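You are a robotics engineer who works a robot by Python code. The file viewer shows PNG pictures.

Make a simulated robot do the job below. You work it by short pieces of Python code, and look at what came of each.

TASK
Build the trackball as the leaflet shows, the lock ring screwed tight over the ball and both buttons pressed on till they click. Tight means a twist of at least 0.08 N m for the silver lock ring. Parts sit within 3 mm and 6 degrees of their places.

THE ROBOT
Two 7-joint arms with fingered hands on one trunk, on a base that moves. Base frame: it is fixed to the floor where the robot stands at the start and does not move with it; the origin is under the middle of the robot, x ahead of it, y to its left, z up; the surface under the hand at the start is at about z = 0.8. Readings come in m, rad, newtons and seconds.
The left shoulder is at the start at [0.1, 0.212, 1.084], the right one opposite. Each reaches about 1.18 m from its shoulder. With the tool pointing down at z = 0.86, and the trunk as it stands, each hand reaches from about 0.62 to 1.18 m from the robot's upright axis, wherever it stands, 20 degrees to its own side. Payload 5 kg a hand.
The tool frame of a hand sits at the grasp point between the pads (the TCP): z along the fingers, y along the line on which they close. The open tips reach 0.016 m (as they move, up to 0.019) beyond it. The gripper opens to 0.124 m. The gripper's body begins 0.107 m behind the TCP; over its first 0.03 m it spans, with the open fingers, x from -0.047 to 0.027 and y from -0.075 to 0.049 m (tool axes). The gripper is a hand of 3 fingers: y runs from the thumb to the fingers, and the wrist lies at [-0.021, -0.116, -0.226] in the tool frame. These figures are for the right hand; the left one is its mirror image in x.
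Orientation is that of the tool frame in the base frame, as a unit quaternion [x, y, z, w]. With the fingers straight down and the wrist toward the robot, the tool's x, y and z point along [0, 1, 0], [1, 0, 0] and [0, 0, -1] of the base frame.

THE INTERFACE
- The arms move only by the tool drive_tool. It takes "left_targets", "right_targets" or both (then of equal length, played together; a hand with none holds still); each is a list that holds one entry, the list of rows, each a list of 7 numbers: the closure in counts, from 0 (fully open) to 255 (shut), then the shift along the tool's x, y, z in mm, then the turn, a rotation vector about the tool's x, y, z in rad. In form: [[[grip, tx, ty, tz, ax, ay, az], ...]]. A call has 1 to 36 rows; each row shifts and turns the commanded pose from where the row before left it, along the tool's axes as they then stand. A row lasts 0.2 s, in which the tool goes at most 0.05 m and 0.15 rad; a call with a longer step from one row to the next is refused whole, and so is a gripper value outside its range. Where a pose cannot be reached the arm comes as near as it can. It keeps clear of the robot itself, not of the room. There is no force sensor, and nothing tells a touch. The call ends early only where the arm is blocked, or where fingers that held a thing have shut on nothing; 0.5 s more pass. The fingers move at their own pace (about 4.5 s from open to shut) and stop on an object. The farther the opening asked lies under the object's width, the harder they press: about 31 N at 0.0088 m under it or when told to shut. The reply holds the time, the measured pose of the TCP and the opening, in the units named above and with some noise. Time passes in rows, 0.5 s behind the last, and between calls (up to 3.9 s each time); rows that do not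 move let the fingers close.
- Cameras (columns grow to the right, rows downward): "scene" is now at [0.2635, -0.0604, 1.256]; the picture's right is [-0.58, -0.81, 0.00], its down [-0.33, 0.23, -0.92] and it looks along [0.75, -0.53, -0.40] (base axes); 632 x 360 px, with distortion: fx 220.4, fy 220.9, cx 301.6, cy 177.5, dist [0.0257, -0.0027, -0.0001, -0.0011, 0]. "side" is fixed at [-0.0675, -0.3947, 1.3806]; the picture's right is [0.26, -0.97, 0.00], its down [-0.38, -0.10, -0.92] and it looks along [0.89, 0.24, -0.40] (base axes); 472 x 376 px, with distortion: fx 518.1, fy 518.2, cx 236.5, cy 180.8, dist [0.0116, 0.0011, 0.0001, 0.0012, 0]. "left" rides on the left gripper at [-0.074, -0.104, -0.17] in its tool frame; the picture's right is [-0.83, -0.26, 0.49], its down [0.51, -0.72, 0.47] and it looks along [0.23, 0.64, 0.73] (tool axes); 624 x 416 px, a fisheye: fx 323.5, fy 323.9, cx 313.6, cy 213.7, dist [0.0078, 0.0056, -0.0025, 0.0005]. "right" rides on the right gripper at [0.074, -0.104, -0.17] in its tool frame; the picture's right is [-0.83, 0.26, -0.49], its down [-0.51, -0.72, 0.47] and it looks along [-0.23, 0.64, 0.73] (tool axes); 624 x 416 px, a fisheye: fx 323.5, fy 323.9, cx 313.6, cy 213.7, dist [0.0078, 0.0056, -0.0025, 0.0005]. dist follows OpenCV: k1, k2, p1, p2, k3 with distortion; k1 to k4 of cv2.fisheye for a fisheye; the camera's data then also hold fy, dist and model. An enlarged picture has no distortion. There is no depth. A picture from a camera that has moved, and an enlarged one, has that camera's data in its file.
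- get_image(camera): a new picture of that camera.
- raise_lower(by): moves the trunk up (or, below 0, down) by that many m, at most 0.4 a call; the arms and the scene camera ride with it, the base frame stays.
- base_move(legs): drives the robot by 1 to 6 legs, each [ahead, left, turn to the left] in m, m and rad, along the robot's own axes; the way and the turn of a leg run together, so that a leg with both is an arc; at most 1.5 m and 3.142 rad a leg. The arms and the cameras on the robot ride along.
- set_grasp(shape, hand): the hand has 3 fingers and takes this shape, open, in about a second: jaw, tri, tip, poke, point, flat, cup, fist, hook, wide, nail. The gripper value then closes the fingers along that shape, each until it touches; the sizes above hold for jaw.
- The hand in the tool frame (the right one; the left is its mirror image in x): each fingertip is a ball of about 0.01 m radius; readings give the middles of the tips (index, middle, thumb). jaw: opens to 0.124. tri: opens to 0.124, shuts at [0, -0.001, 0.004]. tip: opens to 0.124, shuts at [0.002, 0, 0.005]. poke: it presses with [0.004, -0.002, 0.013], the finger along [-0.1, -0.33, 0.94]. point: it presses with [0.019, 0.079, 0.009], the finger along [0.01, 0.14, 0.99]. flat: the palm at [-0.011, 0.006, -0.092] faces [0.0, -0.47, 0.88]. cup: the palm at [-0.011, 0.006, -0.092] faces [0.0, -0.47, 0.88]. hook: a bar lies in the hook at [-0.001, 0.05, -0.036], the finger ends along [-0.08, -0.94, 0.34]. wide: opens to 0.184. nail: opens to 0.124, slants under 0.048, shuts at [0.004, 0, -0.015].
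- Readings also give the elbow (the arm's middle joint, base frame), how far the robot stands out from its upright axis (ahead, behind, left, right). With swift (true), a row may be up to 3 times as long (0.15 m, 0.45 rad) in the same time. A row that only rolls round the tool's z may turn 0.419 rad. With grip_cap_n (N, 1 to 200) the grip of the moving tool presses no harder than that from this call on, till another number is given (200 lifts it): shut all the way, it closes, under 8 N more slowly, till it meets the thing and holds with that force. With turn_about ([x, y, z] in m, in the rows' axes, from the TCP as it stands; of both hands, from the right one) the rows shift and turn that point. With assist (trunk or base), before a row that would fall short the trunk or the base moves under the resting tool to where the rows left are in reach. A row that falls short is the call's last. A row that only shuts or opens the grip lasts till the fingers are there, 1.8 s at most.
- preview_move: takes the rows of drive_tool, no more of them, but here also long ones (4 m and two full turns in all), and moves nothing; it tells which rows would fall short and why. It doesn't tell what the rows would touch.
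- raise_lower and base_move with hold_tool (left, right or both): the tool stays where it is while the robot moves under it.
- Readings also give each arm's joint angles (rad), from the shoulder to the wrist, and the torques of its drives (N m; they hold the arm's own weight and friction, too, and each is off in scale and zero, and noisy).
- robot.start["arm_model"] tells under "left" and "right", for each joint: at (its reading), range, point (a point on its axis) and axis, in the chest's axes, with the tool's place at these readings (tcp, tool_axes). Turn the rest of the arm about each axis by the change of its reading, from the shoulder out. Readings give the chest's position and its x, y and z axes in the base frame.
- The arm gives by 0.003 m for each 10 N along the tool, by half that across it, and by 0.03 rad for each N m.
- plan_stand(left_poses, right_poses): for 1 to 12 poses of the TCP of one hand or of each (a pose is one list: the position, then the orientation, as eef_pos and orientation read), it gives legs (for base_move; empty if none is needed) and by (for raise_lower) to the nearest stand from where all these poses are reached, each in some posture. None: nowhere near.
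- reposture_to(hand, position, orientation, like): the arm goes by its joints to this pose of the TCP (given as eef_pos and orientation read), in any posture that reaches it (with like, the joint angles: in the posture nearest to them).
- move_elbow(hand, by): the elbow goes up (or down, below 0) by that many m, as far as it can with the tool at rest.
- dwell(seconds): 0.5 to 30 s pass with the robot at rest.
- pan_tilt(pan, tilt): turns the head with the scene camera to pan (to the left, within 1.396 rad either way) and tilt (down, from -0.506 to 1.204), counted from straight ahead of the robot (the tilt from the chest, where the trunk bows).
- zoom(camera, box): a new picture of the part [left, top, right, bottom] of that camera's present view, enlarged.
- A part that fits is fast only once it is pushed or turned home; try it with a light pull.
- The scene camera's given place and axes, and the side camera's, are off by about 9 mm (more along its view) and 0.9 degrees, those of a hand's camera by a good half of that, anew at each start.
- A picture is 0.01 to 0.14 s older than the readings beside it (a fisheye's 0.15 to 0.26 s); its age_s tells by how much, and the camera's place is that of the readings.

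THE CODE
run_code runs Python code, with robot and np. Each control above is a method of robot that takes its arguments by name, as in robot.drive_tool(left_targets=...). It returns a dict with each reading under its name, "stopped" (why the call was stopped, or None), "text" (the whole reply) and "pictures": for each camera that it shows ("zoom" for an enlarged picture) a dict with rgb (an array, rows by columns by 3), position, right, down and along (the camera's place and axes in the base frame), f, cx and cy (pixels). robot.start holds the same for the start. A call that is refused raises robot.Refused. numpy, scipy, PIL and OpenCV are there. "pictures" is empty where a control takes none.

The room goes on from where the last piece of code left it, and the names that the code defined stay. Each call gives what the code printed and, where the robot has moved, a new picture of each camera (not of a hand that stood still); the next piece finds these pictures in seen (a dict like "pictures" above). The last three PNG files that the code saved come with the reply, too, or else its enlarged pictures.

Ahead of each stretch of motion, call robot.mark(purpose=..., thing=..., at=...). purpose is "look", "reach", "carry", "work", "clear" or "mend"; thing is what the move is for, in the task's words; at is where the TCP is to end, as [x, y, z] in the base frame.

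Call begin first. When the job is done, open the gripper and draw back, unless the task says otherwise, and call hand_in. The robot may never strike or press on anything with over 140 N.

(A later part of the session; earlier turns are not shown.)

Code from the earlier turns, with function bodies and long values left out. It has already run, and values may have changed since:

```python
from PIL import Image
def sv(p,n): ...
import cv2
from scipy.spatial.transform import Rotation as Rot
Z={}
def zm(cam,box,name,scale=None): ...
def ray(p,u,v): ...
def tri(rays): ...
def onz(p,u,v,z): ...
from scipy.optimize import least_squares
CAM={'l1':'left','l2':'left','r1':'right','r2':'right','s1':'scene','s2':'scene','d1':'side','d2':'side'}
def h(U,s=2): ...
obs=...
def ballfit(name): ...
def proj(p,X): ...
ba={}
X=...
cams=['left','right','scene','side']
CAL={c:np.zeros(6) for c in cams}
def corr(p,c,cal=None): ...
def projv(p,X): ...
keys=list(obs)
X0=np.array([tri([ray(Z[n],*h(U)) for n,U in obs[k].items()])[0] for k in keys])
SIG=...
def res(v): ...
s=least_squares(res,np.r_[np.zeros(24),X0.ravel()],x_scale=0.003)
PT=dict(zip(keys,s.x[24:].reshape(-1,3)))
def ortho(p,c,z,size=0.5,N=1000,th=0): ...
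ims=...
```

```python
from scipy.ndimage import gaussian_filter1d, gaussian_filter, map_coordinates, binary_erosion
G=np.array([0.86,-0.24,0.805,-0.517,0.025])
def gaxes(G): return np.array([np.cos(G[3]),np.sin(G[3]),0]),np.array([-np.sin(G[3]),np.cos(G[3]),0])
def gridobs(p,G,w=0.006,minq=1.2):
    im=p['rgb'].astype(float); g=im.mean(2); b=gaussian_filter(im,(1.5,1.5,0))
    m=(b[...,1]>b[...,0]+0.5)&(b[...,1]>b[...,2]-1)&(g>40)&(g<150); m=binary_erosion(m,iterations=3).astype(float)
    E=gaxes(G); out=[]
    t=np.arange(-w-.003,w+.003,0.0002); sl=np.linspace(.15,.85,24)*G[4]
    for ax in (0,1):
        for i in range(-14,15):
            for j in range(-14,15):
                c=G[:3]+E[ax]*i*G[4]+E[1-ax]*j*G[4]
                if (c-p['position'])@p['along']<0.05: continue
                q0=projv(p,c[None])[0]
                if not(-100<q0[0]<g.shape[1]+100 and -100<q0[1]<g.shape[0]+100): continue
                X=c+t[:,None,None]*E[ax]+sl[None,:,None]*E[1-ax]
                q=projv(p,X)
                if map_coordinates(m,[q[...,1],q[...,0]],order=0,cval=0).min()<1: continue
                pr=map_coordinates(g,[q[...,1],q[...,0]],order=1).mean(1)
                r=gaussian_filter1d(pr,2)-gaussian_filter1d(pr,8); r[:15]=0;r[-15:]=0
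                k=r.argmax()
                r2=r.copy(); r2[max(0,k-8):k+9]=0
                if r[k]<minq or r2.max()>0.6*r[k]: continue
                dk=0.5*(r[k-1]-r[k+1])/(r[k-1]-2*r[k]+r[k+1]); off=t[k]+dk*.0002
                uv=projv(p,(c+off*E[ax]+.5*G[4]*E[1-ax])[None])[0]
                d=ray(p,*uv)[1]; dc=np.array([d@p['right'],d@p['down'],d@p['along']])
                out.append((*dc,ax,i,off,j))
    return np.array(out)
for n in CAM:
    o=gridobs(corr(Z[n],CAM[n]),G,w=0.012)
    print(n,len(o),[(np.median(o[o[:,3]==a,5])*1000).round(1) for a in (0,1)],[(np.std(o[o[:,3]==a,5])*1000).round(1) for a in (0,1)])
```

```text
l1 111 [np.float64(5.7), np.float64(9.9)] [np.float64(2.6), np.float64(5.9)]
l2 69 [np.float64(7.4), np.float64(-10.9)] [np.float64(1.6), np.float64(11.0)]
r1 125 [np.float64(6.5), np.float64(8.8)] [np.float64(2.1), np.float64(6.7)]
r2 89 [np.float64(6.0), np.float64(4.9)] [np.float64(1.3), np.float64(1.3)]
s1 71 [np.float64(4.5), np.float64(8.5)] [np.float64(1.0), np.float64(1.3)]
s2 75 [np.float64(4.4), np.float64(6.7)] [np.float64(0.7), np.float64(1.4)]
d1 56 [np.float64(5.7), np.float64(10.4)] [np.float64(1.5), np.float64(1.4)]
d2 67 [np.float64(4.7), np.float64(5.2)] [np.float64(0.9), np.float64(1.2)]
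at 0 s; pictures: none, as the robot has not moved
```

```python
E=gaxes(G); G[:3]+=E[0]*.0055+E[1]*.008; G[4]=.0255
GO={}
def gres(p,o,G):
    D=o[:,:3]@np.array([p['right'],p['down'],p['along']]); t=(G[2]-p['position'][2])/D[:,2]
    X=p['position']+D*t[:,None]-G[:3]; E=gaxes(G)
    return np.where(o[:,3]==0,X@E[0],X@E[1])-o[:,4]*G[4]
def res(v):
    cal={c:v[6*i:6*i+6] for i,c in enumerate(cams)}; g=v[24:29]; X=v[29:].reshape(-1,3); r=[]
    P={n:corr(Z[n],CAM[n],cal) for n in CAM}
    for k,x in zip(keys,X):
        for n,U in obs[k].items(): r+=list((projv(P[n],x)-h(U))/0.8)
    for c in cams: r+=list(cal[c]/SIG[c])
    r+=list((X[:8,2]-X[:8,2].mean())/0.0002); r.append((X[8,2]-X[9,2])/.0002)
    for n in GO:
        e=gres(P[n],GO[n],g)/0.0002; r+=list(e/(1+(e/2)**2)**.25)
    return np.array(r)
for w in (0.008,0.002):
    for n in CAM: GO[n]=gridobs(corr(Z[n],CAM[n]),G,w=w)
    s=least_squares(res,np.r_[np.concatenate([CAL[c] for c in cams]),G,np.concatenate([PT[k] for k in keys])],x_scale=0.003)
    for i,c in enumerate(cams): CAL[c]=s.x[6*i:6*i+6]; print(c,(CAL[c]*1000).round(1))
    G=s.x[24:29].copy(); PT=dict(zip(keys,s.x[29:].reshape(-1,3))); print(G,s.cost)
    print({n:(len(GO[n]),round(float(np.median(np.abs(gres(corr(Z[n],CAM[n]),GO[n],G)))*1000),2)) for n in GO})
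for k in keys: print(k,PT[k].round(4))
print(np.sqrt(np.diag(np.linalg.inv(s.jac.T@s.jac)))[24:29])
```

```text
left [-7.5  2.7 -1.5  6.5  0.5 -0.2]
right [ 4.  -4.1  1.1 -0.7 -2.7 -7.8]
scene [-14.7  13.6   0.4  -8.4   5.2   8. ]
side [ 1.8 -0.8  1.5  1.3 -5.1  3.7]
[ 0.86081292 -0.23556623  0.81204217 -0.51845889  0.0251064 ] 208.3159274383225
{'l1': (131, 0.09), 'l2': (76, 0.12), 'r1': (145, 0.1), 'r2': (97, 0.13), 's1': (92, 0.13), 's2': (84, 0.14), 'd1': (65, 0.09), 'd2': (72, 0.12)}
left [-7.4  2.7 -1.5  7.   0.5 -0.6]
right [ 4.  -4.1  1.1 -1.1 -2.9 -8. ]
scene [-14.7  13.7   0.4  -8.5   4.9   8.5]
side [ 1.9 -0.9  1.5  1.4 -5.4  5. ]
[ 0.86001955 -0.23550374  0.81310964 -0.51850355  0.02505113] 233.78170564805492
{'l1': (146, 0.1), 'l2': (87, 0.12), 'r1': (160, 0.09), 'r2': (106, 0.13), 's1': (108, 0.12), 's2': (91, 0.13), 'd1': (79, 0.1), 'd2': (81, 0.13)}
Afl [ 0.9157 -0.1535  0.8364]
Afr [ 0.9039 -0.1751  0.8363]
Anr [ 0.8736 -0.1592  0.8361]
Anl [ 0.8851 -0.1376  0.8362]
Bfl [ 0.8908 -0.2016  0.8363]
Bfr [ 0.8792 -0.223   0.8363]
Bnr [ 0.8491 -0.2072  0.8362]
Bnl [ 0.8602 -0.1857  0.8363]
pinL [ 0.8423 -0.1398  0.8405]
pinR [ 0.826  -0.1713  0.8406]
ball [ 0.7806 -0.2361  0.8394]
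[0.00336662 0.00214846 0.00388655 0.00273876 0.00017727]
at 0 s; pictures: none, as the robot has not moved
```

```python
def PC(n): return corr(Z[n],CAM[n])
def up(p,s=2): return cv2.resize(p['rgb'],None,fx=s,fy=s,interpolation=cv2.INTER_CUBIC)
def sil(n,col,near):
    p=PC(n); im=gaussian_filter(up(p,4).astype(float),(1,1,0))
    if col=='blue': m=(im[...,2]>1.35*im[...,1]+3)&(im[...,2]>1.6*im[...,0])
    else: m=(im[...,0]>100)&(im[...,2]>0.86*im[...,0])
    m=cv2.morphologyEx(m.astype(np.uint8),cv2.MORPH_OPEN,cv2.getStructuringElement(cv2.MORPH_ELLIPSE,(13,13)))
    q=(projv(p,np.array([near]))[0]+.5)*4-.5
    cs,_=cv2.findContours(m,cv2.RETR_EXTERNAL,cv2.CHAIN_APPROX_NONE)
    c=max(cs,key=lambda c:cv2.pointPolygonTest(c,(float(q[0]),float(q[1])),True))[:,0,:]
    return (c+.5)/4-.5
def boxpts(b,r=0):
    x,y,z,th,L,W,H=b[:7]; ex=np.array([np.cos(th),np.sin(th),0]);ey=np.array([-np.sin(th),np.cos(th),0])
    return np.array([[x,y,z]+ex*a*(L/2-r)+ey*c*(W/2-r)+np.array([0,0,hh]) for hh in (r,H-r) for a,c in((1,1),(1,-1),(-1,-1),(-1,1))])
SPH=np.array([[np.cos(a)*np.cos(e),np.sin(a)*np.cos(e),np.sin(e)] for a in np.arange(0,6.28,.393) for e in np.linspace(-1.57,1.57,9)])
def boxhull(p,b,r=0.002):
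    q=projv(p,(boxpts(b,r)[:,None]+r*SPH[None]).reshape(-1,3)); i=cv2.convexHull(q.astype(np.float32),returnPoints=False)[:,0]; return q[i]
def hulldist(H,c):
    e=np.roll(H,-1,0)-H; nn=np.stack([e[:,1],-e[:,0]],1); l=np.linalg.norm(nn,axis=1); k=l>0.05; nn=nn[k]/l[k,None]; Hk=H[k]
    if ((Hk-H.mean(0))*nn).sum()<0: nn=-nn
    return (c@nn.T-(Hk*nn).sum(1)).max(1)
def circ(c,r,a0=0,a1=2*np.pi,n=72):
    a=np.linspace(a0,a1,n); return np.array(c)+r*np.stack([np.cos(a),np.sin(a),0*a],1)
def draw(n,curves,s=2,pix=(),crop=None,gam=1):
    p=PC(n); im=up(p,s).copy()
    if gam!=1: im=(255*(im/255.)**gam).astype(np.uint8)
    Q=[projv(p,c) for c in curves]+list(pix)
    for q in Q: cv2.polylines(im,[np.round(((q+.5)*s-.5)*16).astype(np.int32)],True,(255,255,0),1,cv2.LINE_AA,4)
    if crop:
        c=((np.vstack(Q).mean(0)+.5)*s).astype(int); im=np.pad(im,((crop,crop),(crop,crop),(0,0)))[c[1]+crop//2:c[1]+crop//2+crop,c[0]+crop//2:c[0]+crop//2+crop]
    return im
BT={};ims=[]
for col,ns,c0,th in (('white',['l2','r1'],onz(PC('l2'),*h((229,396)),G[2]+.012),0.42),('blue',['l1','r2','s2','d2'],onz(PC('r2'),*h((1088,466)),G[2]+.012),0.8)):
    S={n:sil(n,col,c0)[::8] for n in ns}
    f=lambda v:np.concatenate([hulldist(boxhull(PC(n),[v[0],v[1],G[2],*v[2:]]),S[n]) for n in ns])
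    s=least_squares(f,[c0[0],c0[1],th,.04,.03,.012],x_scale=[.001,.001,.03,.001,.001,.001],loss='soft_l1')
    BT[col]=np.r_[s.x[:2],G[2],s.x[2:]]; print(col,BT[col].round(4),np.median(np.abs(s.fun)))
    ims.append(np.hstack([draw(n,[],pix=[boxhull(PC(n),BT[col])],crop=340) for n in (ns if col=='blue' else ns+['s1','d1'])]))
Image.fromarray(np.vstack(ims)).save('o.png')
def edgeobs(n,c,r,pol,a0=0,a1=2*np.pi,w=0.002,N=60,mg=1.0):
    p=PC(n); g=gaussian_filter(p['rgb'].astype(float).mean(2),.6); out=[]
    t=np.linspace(-w,w,41)
    for a in np.linspace(a0,a1,N):
        X=np.array(c)+(r+t)[:,None]*np.array([np.cos(a),np.sin(a),0]); q=projv(p,X)
        if q.min()<1 or q[:,0].max()>g.shape[1]-2 or q[:,1].max()>g.shape[0]-2: continue
        pr=map_coordinates(g,[q[:,1],q[:,0]],order=3); d=np.gradient(pr)/np.linalg.norm(q[1]-q[0]); d=d*pol if pol else abs(d)
        k=d.argmax()
        if 1<k<39 and d[k]>mg: out.append(q[k])
    return np.array(out).reshape(-1,2)
def backz(p,q,z):
    D=np.stack([(q[:,0]-p['cx'])/p['f'],(q[:,1]-p['cy'])/p['f'],np.ones(len(q))],1)@np.array([p['right'],p['down'],p['along']])
    return p['position']+D*((z-p['position'][2])/D[:,2])[:,None]
def fitcirc(ns,c,r,pol,fixz=False,fixr=False,ws=(0.002,0.001),**kw):
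    v=np.r_[c,r]
    for w in ws:
        O={n:edgeobs(n,v[:3],v[3],pol,w=w,**kw) for n in ns}
        f=lambda u:np.r_[np.concatenate([np.linalg.norm(backz(PC(n),O[n],u[2])-u[:3],axis=1)-u[3] for n in ns])/.0002,(u[2]-c[2])*1e6*fixz,(u[3]-r)*1e6*fixr]
        s=least_squares(f,v,x_scale=.001,loss='soft_l1'); v=s.x
    print(v.round(4),[len(O[n]) for n in ns],np.median(np.abs(s.fun)).round(2)); return v
c=tri([ray(PC('r2'),*h((335,755))),ray(PC('s2'),*h((753,498))),ray(PC('d2'),*h((286,486)))])[0]
RI=fitcirc(['r2','s2','d2'],c,0.020,1); RO=fitcirc(['r2','s2','d2'],RI[:3],0.0245,-1)
c=tri([ray(PC('r1'),*h((551,549))),ray(PC('s1'),*h((455,352))),ray(PC('d1'),*h((358,358))),ray(PC('l2'),*h((887,888)))])[0]
SI=fitcirc(['r1','s1','d1','l2'],c,0.022,1)
rc=RI[:3];sc=SI[:3]
def at(c,z): return np.array([c[0],c[1],z])
a=np.hstack([draw(n,[circ(rc,RI[3]),circ(at(rc,G[2]),.03),circ(at(rc,rc[2]-.006),.03)],crop=460) for n in ['r2','s2','d2']])
b=np.hstack([draw(n,[circ(sc,SI[3]),circ(sc,.025),circ(at(sc,sc[2]-.01),.029),circ(at(sc,G[2]+.018),.029)],crop=460,gam=.6) for n in ['r1','s1','d1']])
Image.fromarray(np.vstack([a,b])).save('o2.png')
```

```text
white [ 1.0216 -0.1423  0.8131  0.4675  0.042   0.0318  0.0137] 0.28958694683686304
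blue [ 0.888  -0.3873  0.8131  0.757   0.041   0.0312  0.0134] 0.45956753048413646
[ 0.7324 -0.3115  0.8366  0.0204] [60, 60, 60] 0.22
[ 0.7324 -0.3115  0.8366  0.0251] [50, 53, 51] 0.24
[ 0.8252 -0.1507  0.8512  0.0224] [60, 59, 60, 59] 0.27
at 0 s; pictures: o.png, o2.png
```

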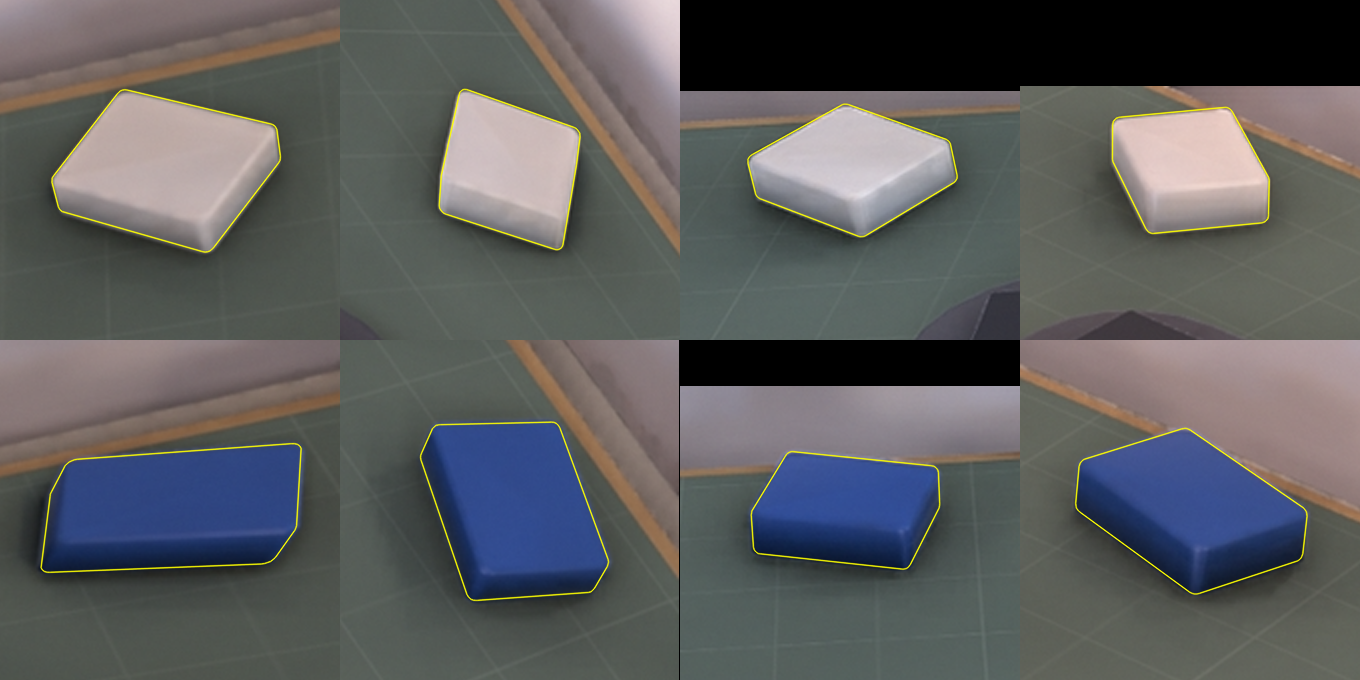

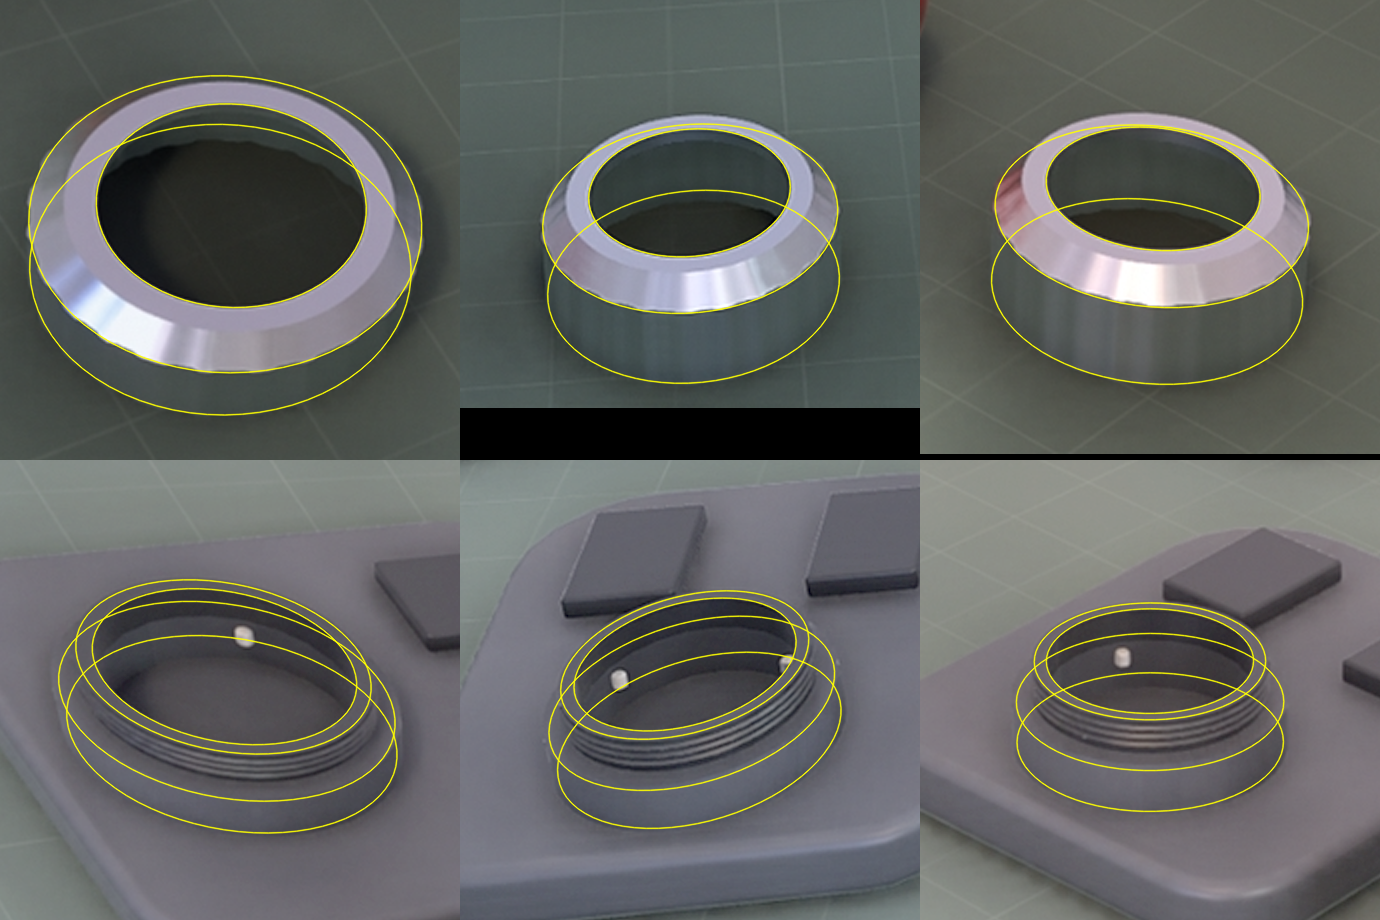

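```python
p=zm('scene',[315,50,425,175],'t1',2)
p=zm('side',[30,10,160,160],'t2',2)
p=zm('left',[170,0,380,210],'t3',2)
```

```text
at 0 s; pictures: t1.png, t2.png, t3.png
```

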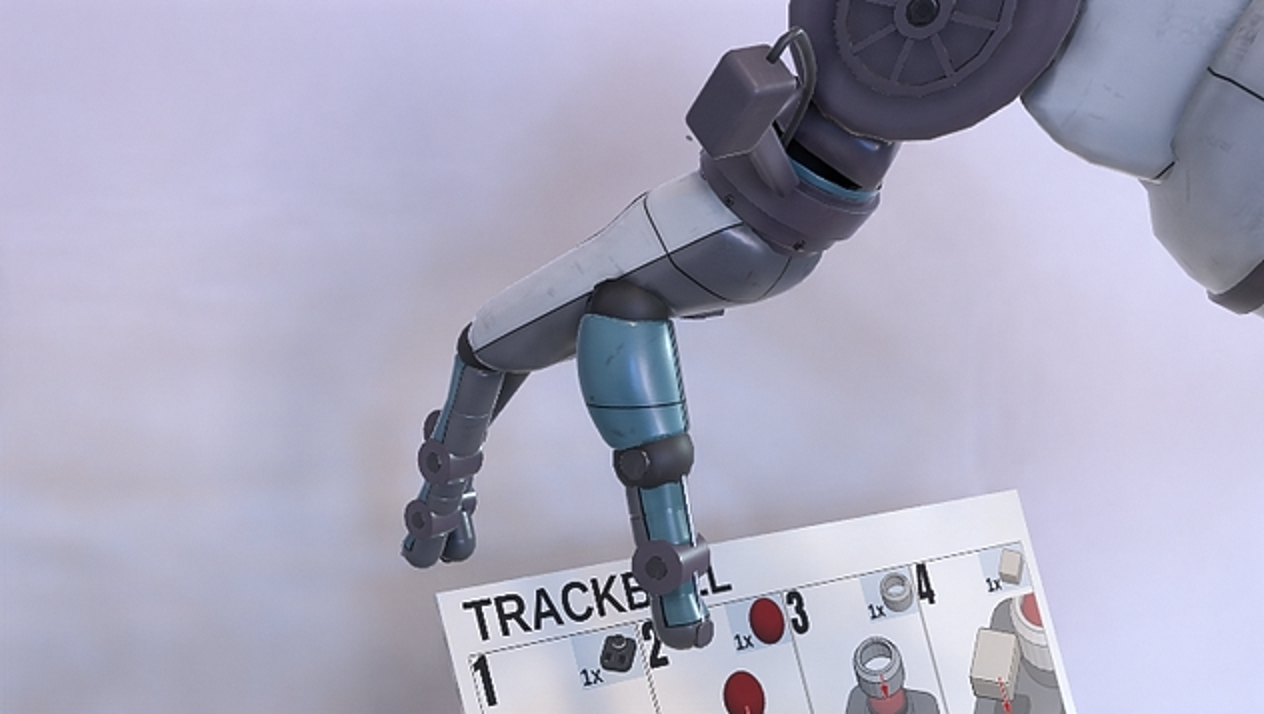

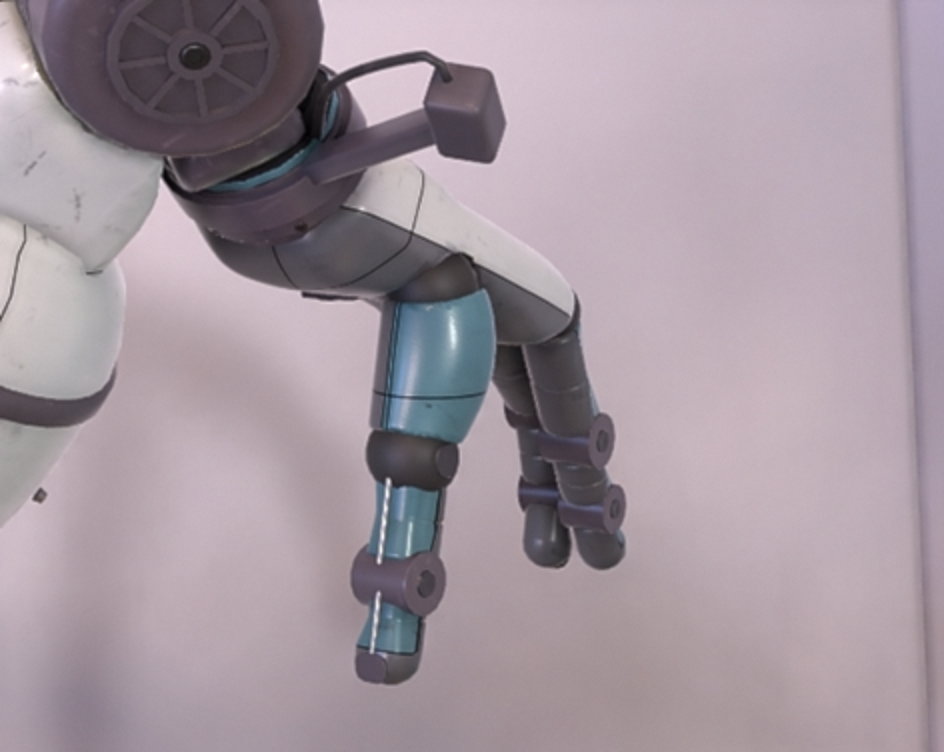

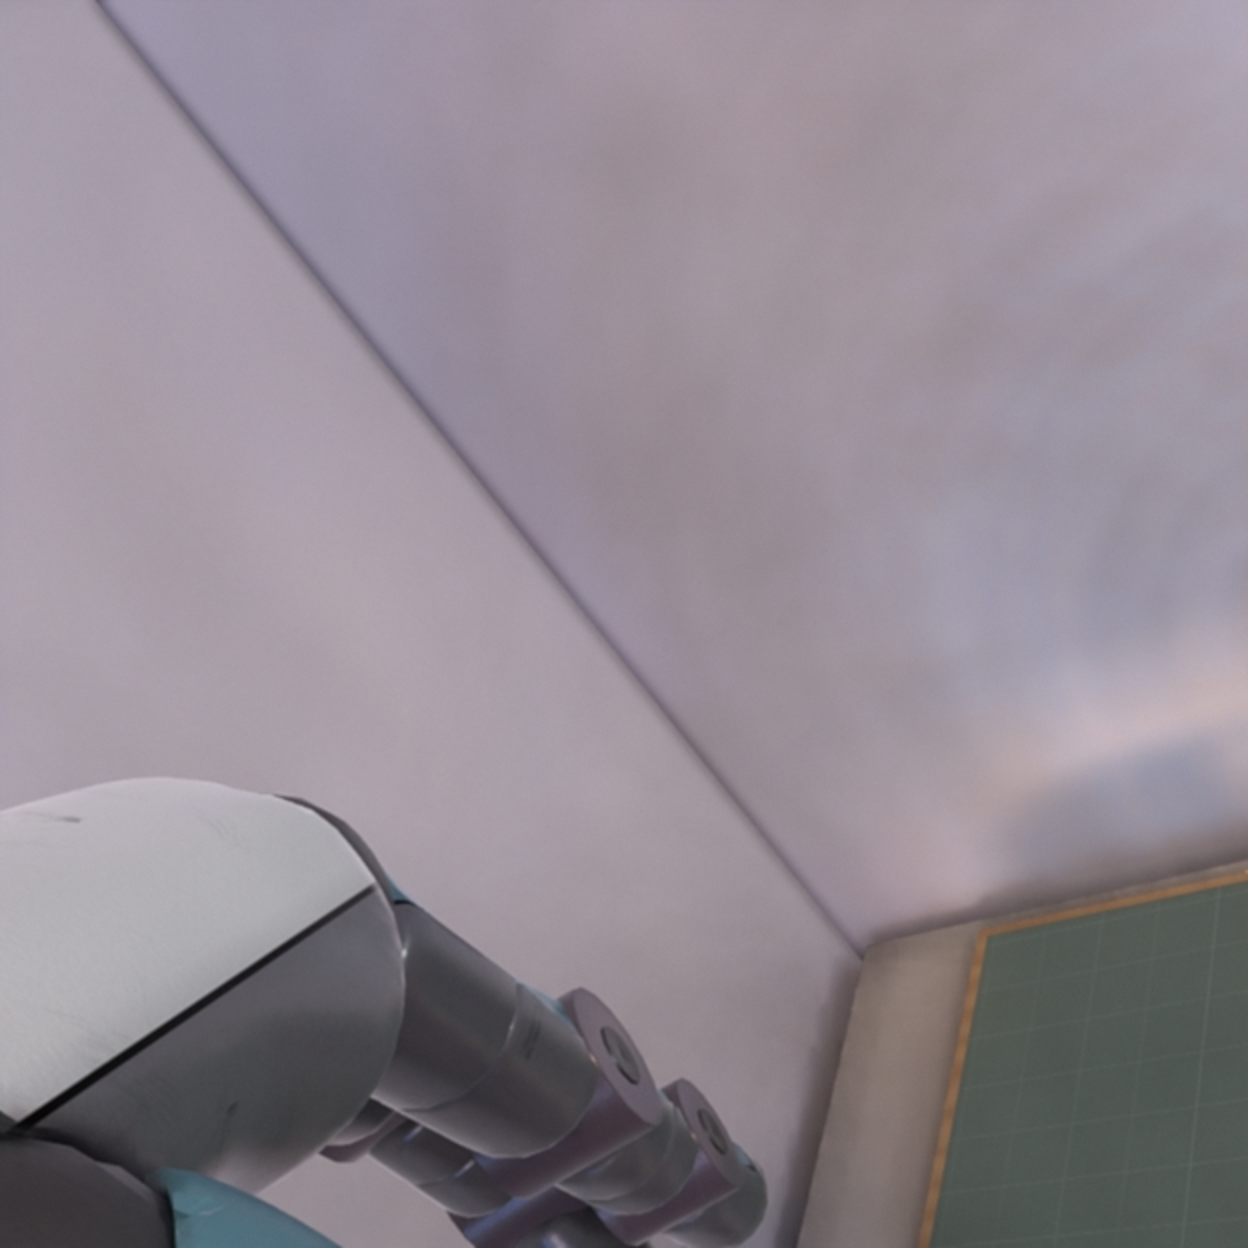

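```python
p=zm('scene',[40,130,160,240],'t4',2)
p=zm('side',[120,90,250,210],'t5',2)
p=zm('scene',[460,110,632,340],'t6',2)
```

```text
at 0 s; pictures: t4.png, t5.png, t6.png
```

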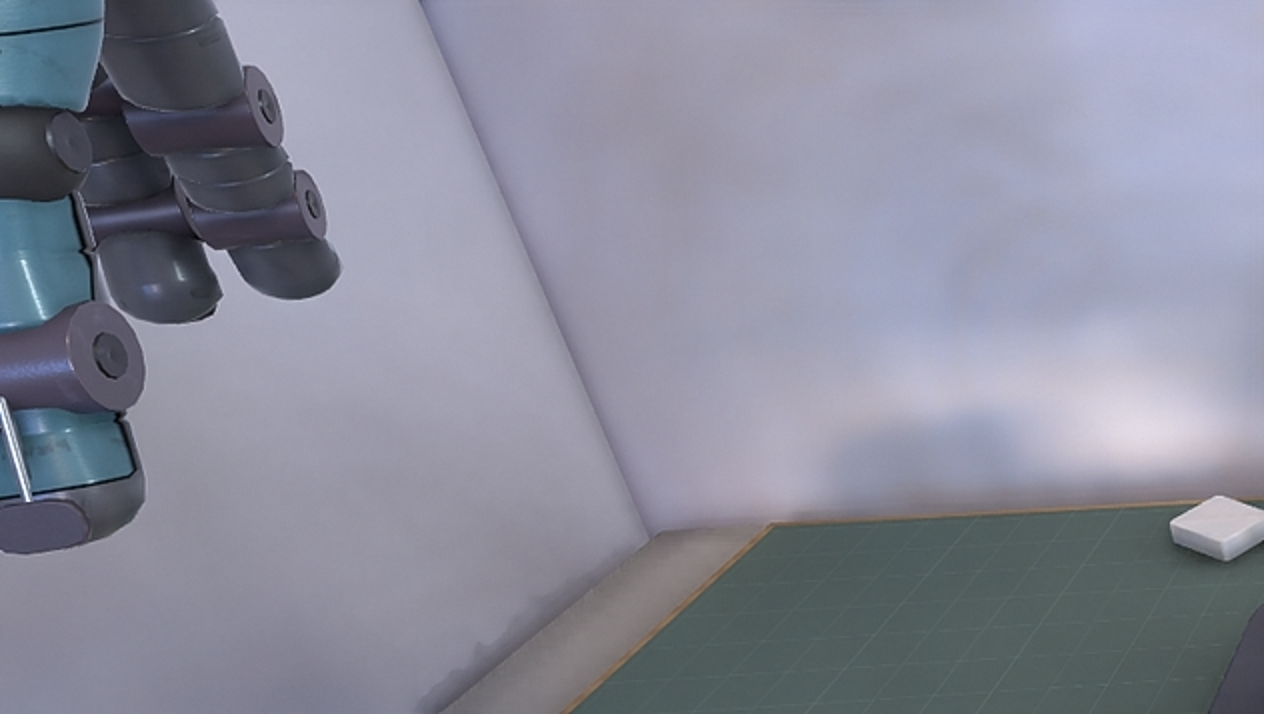

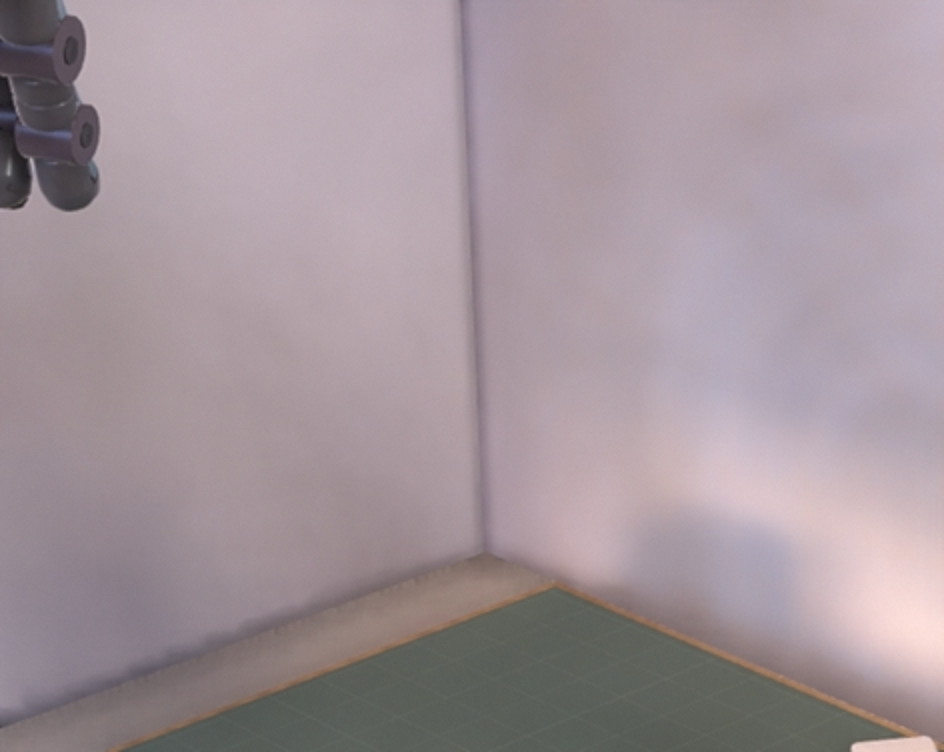

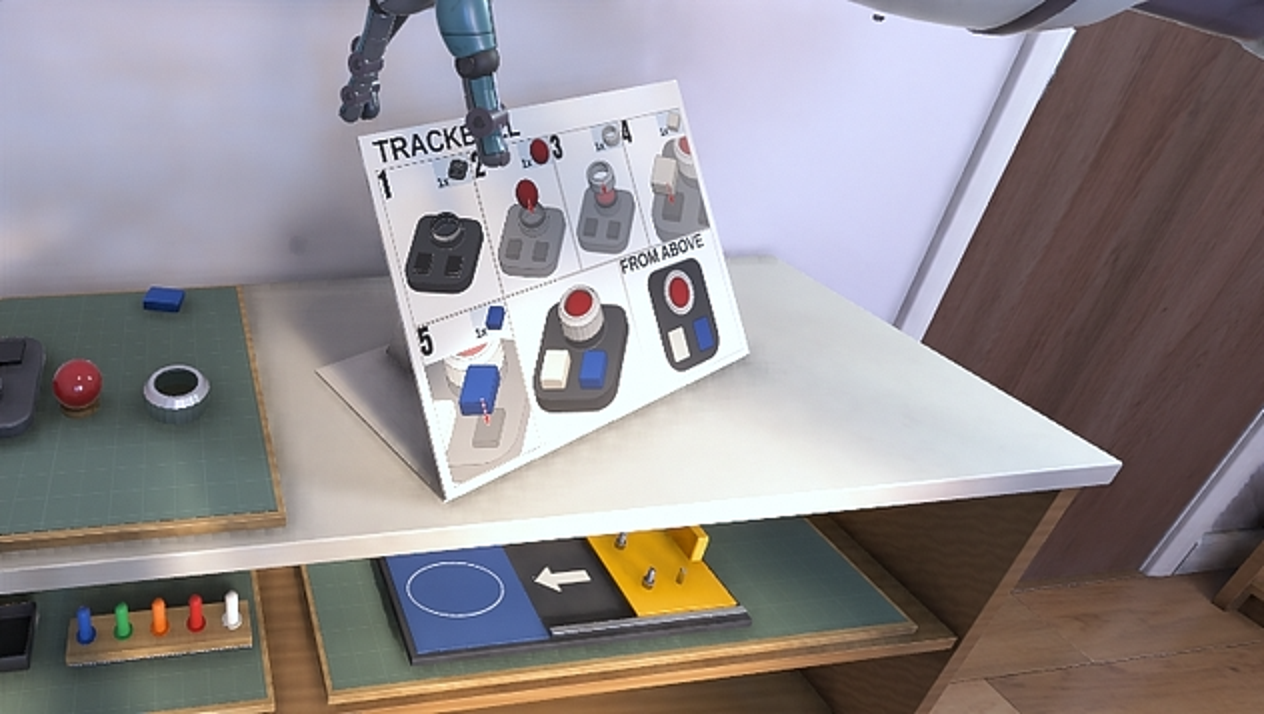

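```python
CAM.update(t1='scene',t2='side',t3='left',t4='scene',t5='side',t6='scene')
A=[];b=[]
for n,Us in (('t3',[(98,0),(480,466),(860,954)]),('t4',[(421,0),(650,537)]),('t5',[(462,0),(486,550)])):
    for U in Us:
        o,d=ray(PC(n),*h(U)); nn=np.array([-d[1],d[0]]);nn/=np.linalg.norm(nn);A.append(nn);b.append(nn@o[:2])
wc=np.linalg.lstsq(np.array(A),np.array(b),rcond=None)[0];print('corner',wc,np.array(A)@wc-b)
E=gaxes(G)
def mat(X): X=np.array(X)[:2]; return np.array([(X-G[:2])@E[0][:2],(X-G[:2])@E[1][:2]]).round(4)
tc=tri([ray(PC('t3'),*h((866,946))),ray(PC('t4'),*h((661,532))),ray(PC('t5'),*h((487,553)))]);print('table corner',tc,mat(tc[0]))
mc=tri([ray(PC('t3'),*h((988,938))),ray(PC('t4'),*h((776,527))),ray(PC('t5'),*h((556,587)))]);print('mat corner',mc,mat(mc[0]))
print('wall',mat(wc),'white',mat(BT['white']),'blue',mat(BT['blue']),'socket',mat(SI),'ring',mat(RI),'ball',mat(PT['ball']))
S0={c:corr(robot.start['pictures'][c],c) for c in cams}
print('leaf TL',tri([ray(PC('t6'),*h((358,136))),ray(S0['right'],270,226),ray(S0['side'],405,197)]))
print('leaf BL',tri([ray(PC('t6'),*h((447,500))),ray(S0['right'],137,401)]),onz(PC('t6'),*h((749,353)),0.80))
def pose(r,s): return np.array(r[s+'_eef_pos']),Rot.from_quat(r[s+'_orientation']).as_matrix()
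def tipsW(r,s):
    P,R=pose(r,s); return P+np.array(r[s+'_fingertips'])@R.T
def sphere(p,c,r):
    d=c-p['position'];d/=np.linalg.norm(d);u=np.cross(d,[0,0,1.]);u/=np.linalg.norm(u);v=np.cross(d,u);a=np.linspace(0,6.283,40)
    return c+r*(np.cos(a)[:,None]*u+np.sin(a)[:,None]*v)
p=zm('side',[385,130,472,245],'t7');CAM['t7']='side'
ims=[]
for n,s in (('t1','right'),('t7','right'),('t2','left'),('t4','left')):
    ims.append(draw(n,[sphere(PC(n),c,.01) for c in tipsW(robot.start,s)],crop=560))
Image.fromarray(np.vstack([np.hstack(ims[:2]),np.hstack(ims[2:])])).save('o.png')
```

```text
corner [1.25242328 0.11280228] [-7.35215079e-04  2.24697429e-03 -5.07581153e-06 -8.50595865e-04
 -7.57344664e-04 -5.51266993e-05  1.58482977e-04]
table corner (array([1.23131351, 0.10451892, 0.79992342]), [0.3, 0.3, 0.4]) [0.154  0.4793]
mat corner (array([1.17327891, 0.05059397, 0.81322093]), [0.7, 0.2, 0.5]) [0.1303 0.4037]
wall [0.1682 0.497 ] white [0.0941 0.161 ] blue [ 0.0996 -0.118 ] socket [-0.0723  0.0564] ring [-0.0731 -0.1293] ball [-0.0686 -0.0399]
leaf TL (array([ 0.6612932 , -0.4515095 ,  1.06594502]), [1.2, 0.5, 1.6])
leaf BL (array([ 0.51082114, -0.4290828 ,  0.80829483]), [0.9, 0.9]) [ 0.45653308 -0.85895329  0.8       ]
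at 0 s; pictures: t7.png, o.png
```

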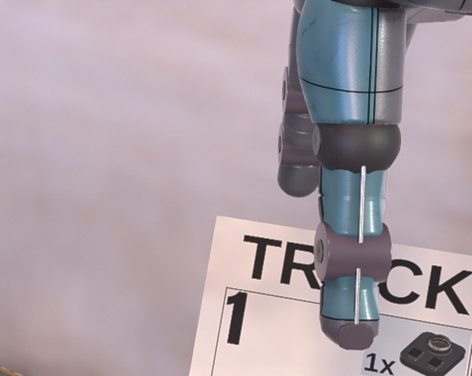

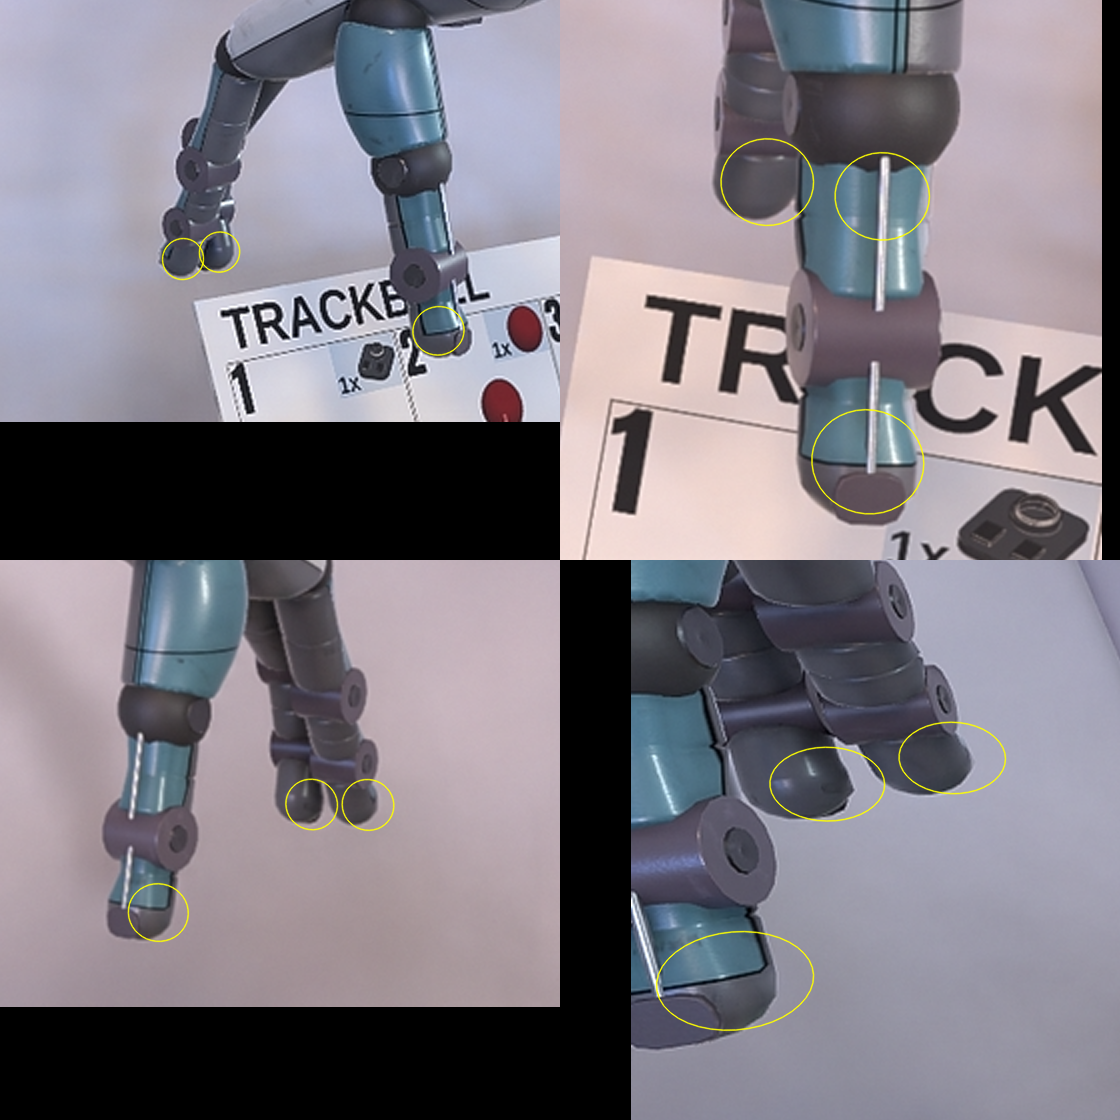

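```python
def Rpsi(psi):
    y=np.array([np.cos(psi),np.sin(psi),0]);z=np.array([0,0,-1.]);return np.array([np.cross(y,z),y,z]).T
ST=robot.start
CMD={s:[pose(ST,s)[0].copy(),Rpsi(0),0] for s in('left','right')}
def row(P0,R0,P1,R1,g): return [float(g),*map(float,R0.T@(P1-P0)*1000),*map(float,Rot.from_matrix(R0.T@R1).as_rotvec())]
def prev(s,wps):
    P,R,g=CMD[s];rows=[]
    for P1,R1 in wps:
        if np.isscalar(R1): R1=Rpsi(R1)
        P1=np.array(P1,float); rows.append(row(P,R,P1,R1,g));P,R=P1,R1
    return robot.preview_move(**{s+'_targets':[rows]})
r=prev('left',[((.78,-.236,.92),-.6),((.78,-.236,.845),-.6),((.825,-.15,.87),-.6),((.732,-.311,.83),-.2),((.825,-.15,.87),0),((.825,-.15,.87),.3),((.825,-.15,.87),.6),((.825,-.15,.87),.9),((.825,-.15,.87),1.2)]);print(r)
r=prev('left',[((.825,-.15,.87),a) for a in(-.6,-1.5,-1.8,-2.1,-2.4,-2.7,-3.0)]);print(r['text'])
r=prev('left',[((.825,-.15,.87),-1),((1.02,-.142,.83),-1.1),((.87,-.2,.85),-2.06),((.888,-.387,.88),-.814),((.888,-.387,.828),-.814),((.895,-.156,.85),-2.06)]);print(r['text'])
```

```text
{'stopped': None, 'text': 'every row is in reach\nleft fingertips at the last pose, as now bent (base frame): [[0.86, -0.086, 0.866], [0.837, -0.077, 0.865], [0.8, -0.216, 0.868]]', 'every row is in reach': '', 'left fingertips at the last pose, as now bent (base frame)': [[0.86, -0.086, 0.866], [0.837, -0.077, 0.865], [0.8, -0.216, 0.868]], 'pictures': {}}
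every row is in reach
left fingertips at the last pose, as now bent (base frame): [[0.754, -0.15, 0.866], [0.758, -0.175, 0.865], [0.897, -0.139, 0.868]]
every row is in reach
left fingertips at the last pose, as now bent (base frame): [[0.855, -0.214, 0.846], [0.877, -0.225, 0.845], [0.93, -0.092, 0.848]]
at 0 s; pictures: scene, side
```

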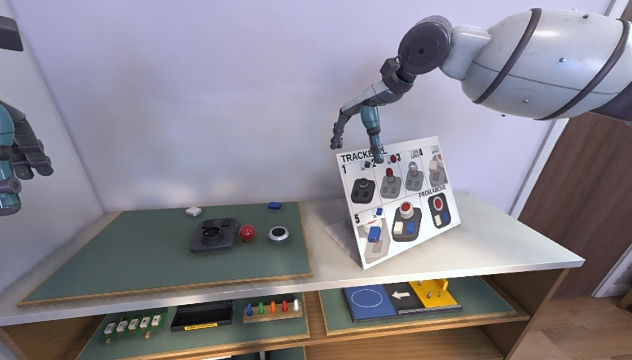

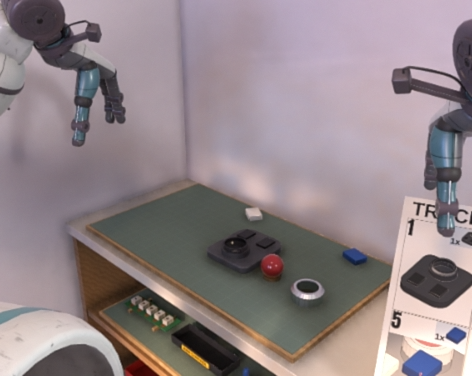

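```python
KN=[]  # (picture, pixel, world point, sigma m)
tl=tipsW(robot.start,'left');tr=tipsW(robot.start,'right')
KN+=[('t2',h((602,546)),tl[0],.001),('t2',h((547,544)),tl[1],.001),('t4',h((289,266)),tl[0],.001),('t4',h((163,286)),tl[1],.001),('t1',h((423,548)),tr[0],.001),('t1',h((457,541)),tr[1],.001),('t7',(297,179),tr[0],.001)]
p=zm('left',[315,130,500,315],'l3');CAM['l3']='left'
p=zm('right',[0,15,150,165],'r3');CAM['r3']='right'
p=zm('scene',[30,205,200,305],'s3');CAM['s3']='scene'
p=zm('side',[90,180,220,290],'d3');CAM['d3']='side'
G=np.r_[G[:5],G[4]]
def gres(p,o,G):
    D=o[:,:3]@np.array([p['right'],p['down'],p['along']]); t=(G[2]-p['position'][2])/D[:,2]
    X=p['position']+D*t[:,None]-G[:3]; E=gaxes(G)
    return np.where(o[:,3]==0,X@E[0]-o[:,4]*G[4],X@E[1]-o[:,4]*G[5])
def res(v):
    cal={c:v[6*i:6*i+6] for i,c in enumerate(cams)}; g=v[24:30]; X=v[30:].reshape(-1,3); r=[]
    P={n:corr(Z[n],CAM[n],cal) for n in CAM}
    for k,x in zip(keys,X):
        for n,U in obs[k].items(): r+=list((projv(P[n],x)-h(U))/0.8)
    for c in cams: r+=list(cal[c]/SIG[c])
    r+=list((X[:8,2]-X[:8,2].mean())/0.0002); r.append((X[8,2]-X[9,2])/.0002)
    for n,U,x,sg in KN:
        o,d=ray(P[n],*U); r+=list(np.cross(x-o,d)/sg)
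    for n in GO:
        e=gres(P[n],GO[n],g)/0.0003; r+=list(e/(1+(e/1.5)**2)**.25)
    return np.array(r)
for it in range(2):
    for n in ['l1','l2','l3','r1','r2','r3','s1','s2','s3','d1','d2','d3','t4','t5']: GO[n]=gridobs(PC(n),G,w=.004)
    s=least_squares(res,np.r_[np.concatenate([CAL[c] for c in cams]),G,np.concatenate([PT[k] for k in keys])],x_scale=0.003)
    for i,c in enumerate(cams): CAL[c]=s.x[6*i:6*i+6]
    G=s.x[24:30].copy(); PT=dict(zip(keys,s.x[30:].reshape(-1,3)))
for c in cams: print(c,(CAL[c]*1000).round(1))
print(G,s.cost)
print({n:(len(GO[n]),round(float(np.median(np.abs(gres(PC(n),GO[n],G)))*1000),2)) for n in GO})
for k in keys: print(k,PT[k].round(4))
print(np.sqrt(np.diag(np.linalg.inv(s.jac.T@s.jac)))[24:30])
for n,U,x,sg in KN:
    o,d=ray(PC(n),*U); print(n,(np.cross(d,np.cross(x-o,d))*1000).round(1))
import os
for f in ['l3','r3','s3','d3']: os.remove(f+'.png')
Image.fromarray(ortho(PC('l3'),(0.95,-0.05),G[2],0.5,700,G[3])).save('o.png')
```

```text
left [-6.9  3.1  0.3 11.5 -2.3  0.5]
right [ 3.4 -3.   2.6  0.3 -1.3 -5.1]
scene [-14.8  16.5   0.3  -8.1   4.6  13.1]
side [ 1.9  1.1  1.6  3.5 -4.2  8.8]
[ 0.86024574 -0.23954934  0.81289787 -0.52029262  0.02495086  0.02494892] 282.32536685028214
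{'l1': (139, 0.1), 'l2': (85, 0.12), 'r1': (155, 0.09), 'r2': (102, 0.12), 's1': (103, 0.12), 's2': (86, 0.13), 'd1': (74, 0.14), 'd2': (75, 0.1), 'l3': (238, 0.09), 'r3': (76, 0.12), 's3': (187, 0.13), 'd3': (173, 0.11), 't4': (71, 0.38), 't5': (7, 0.37)}
Afl [ 0.9159 -0.1579  0.836 ]
Afr [ 0.9042 -0.1795  0.8359]
Anr [ 0.8739 -0.1636  0.8358]
Anl [ 0.8855 -0.142   0.8358]
Bfl [ 0.891  -0.2058  0.8359]
Bfr [ 0.8794 -0.2271  0.836 ]
Bnr [ 0.8495 -0.2114  0.8358]
Bnl [ 0.8605 -0.1899  0.8359]
pinL [ 0.8428 -0.1441  0.8401]
pinR [ 0.8265 -0.1755  0.8402]
ball [ 0.7812 -0.24    0.8391]
[1.64327536e-03 4.63522938e-04 1.27375765e-03 1.89487991e-03
 7.07784565e-05 7.03259411e-05]
t2 [ 0.2 -0.1  0.3]
t2 [-0.3  0.4 -0.3]
t4 [ 0.4 -0.9  0.7]
t4 [-0.2 -0.1 -0.9]
t1 [ 0.3  0.6 -0.9]
t1 [-0.7 -0.3 -0.8]
t7 [ 0.6 -0.5  1.6]
at 0 s; pictures: o.png
```

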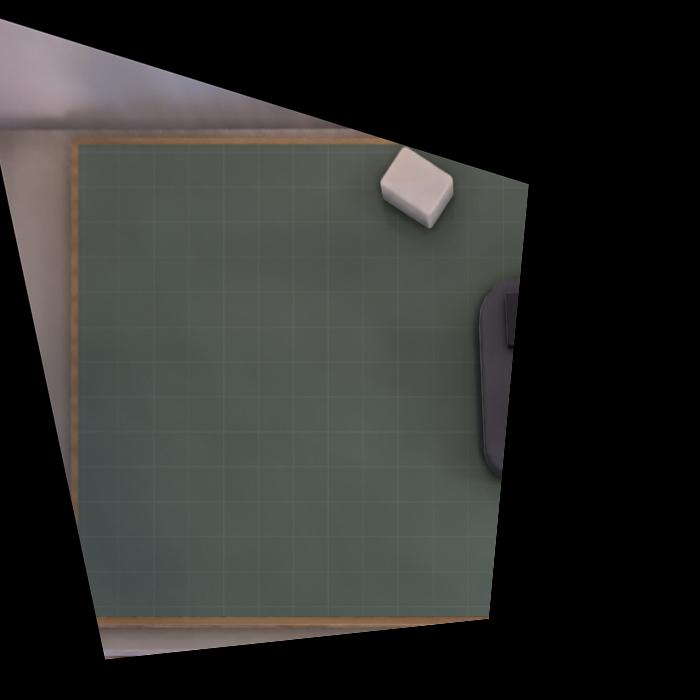

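```python
p=zm('left',[205,140,315,250],'t8');CAM['t8']='left'
p=zm('left',[250,316,350,416],'t9');CAM['t9']='left'
p=zm('right',[300,140,410,250],'t10');CAM['t10']='right'
p=zm('right',[240,316,340,416],'t11');CAM['t11']='right'
for f in ['t8','t9','t10','t11']: os.remove(f+'.png')
ims=[draw(n,[sphere(PC(n),c,.009) for c in t],s=1) for n,t in (('t8',tl),('t9',tl),('t10',tr),('t11',tr))]
print([i.shape for i in ims])
def tile(ims,nc=2):
    H=max(i.shape[0] for i in ims);W=max(i.shape[1] for i in ims)
    ims=[np.pad(i,((0,H-i.shape[0]),(0,W-i.shape[1]),(0,0))) for i in ims]
    while len(ims)%nc: ims.append(ims[0]*0)
    return np.vstack([np.hstack(ims[i:i+nc]) for i in range(0,len(ims),nc)])
Image.fromarray(tile(ims)).save('o.png')
r=robot.get_image(camera='left');print(r['text'],r.keys(),r['pictures']['left']['position'])
```

```text
[(624, 624, 3), (624, 624, 3), (624, 624, 3), (624, 624, 3)]
taken dict_keys(['stopped', 'text', 'taken', 'pictures']) [0.6662 0.0203 1.2614]
at 0 s; pictures: o.png
```

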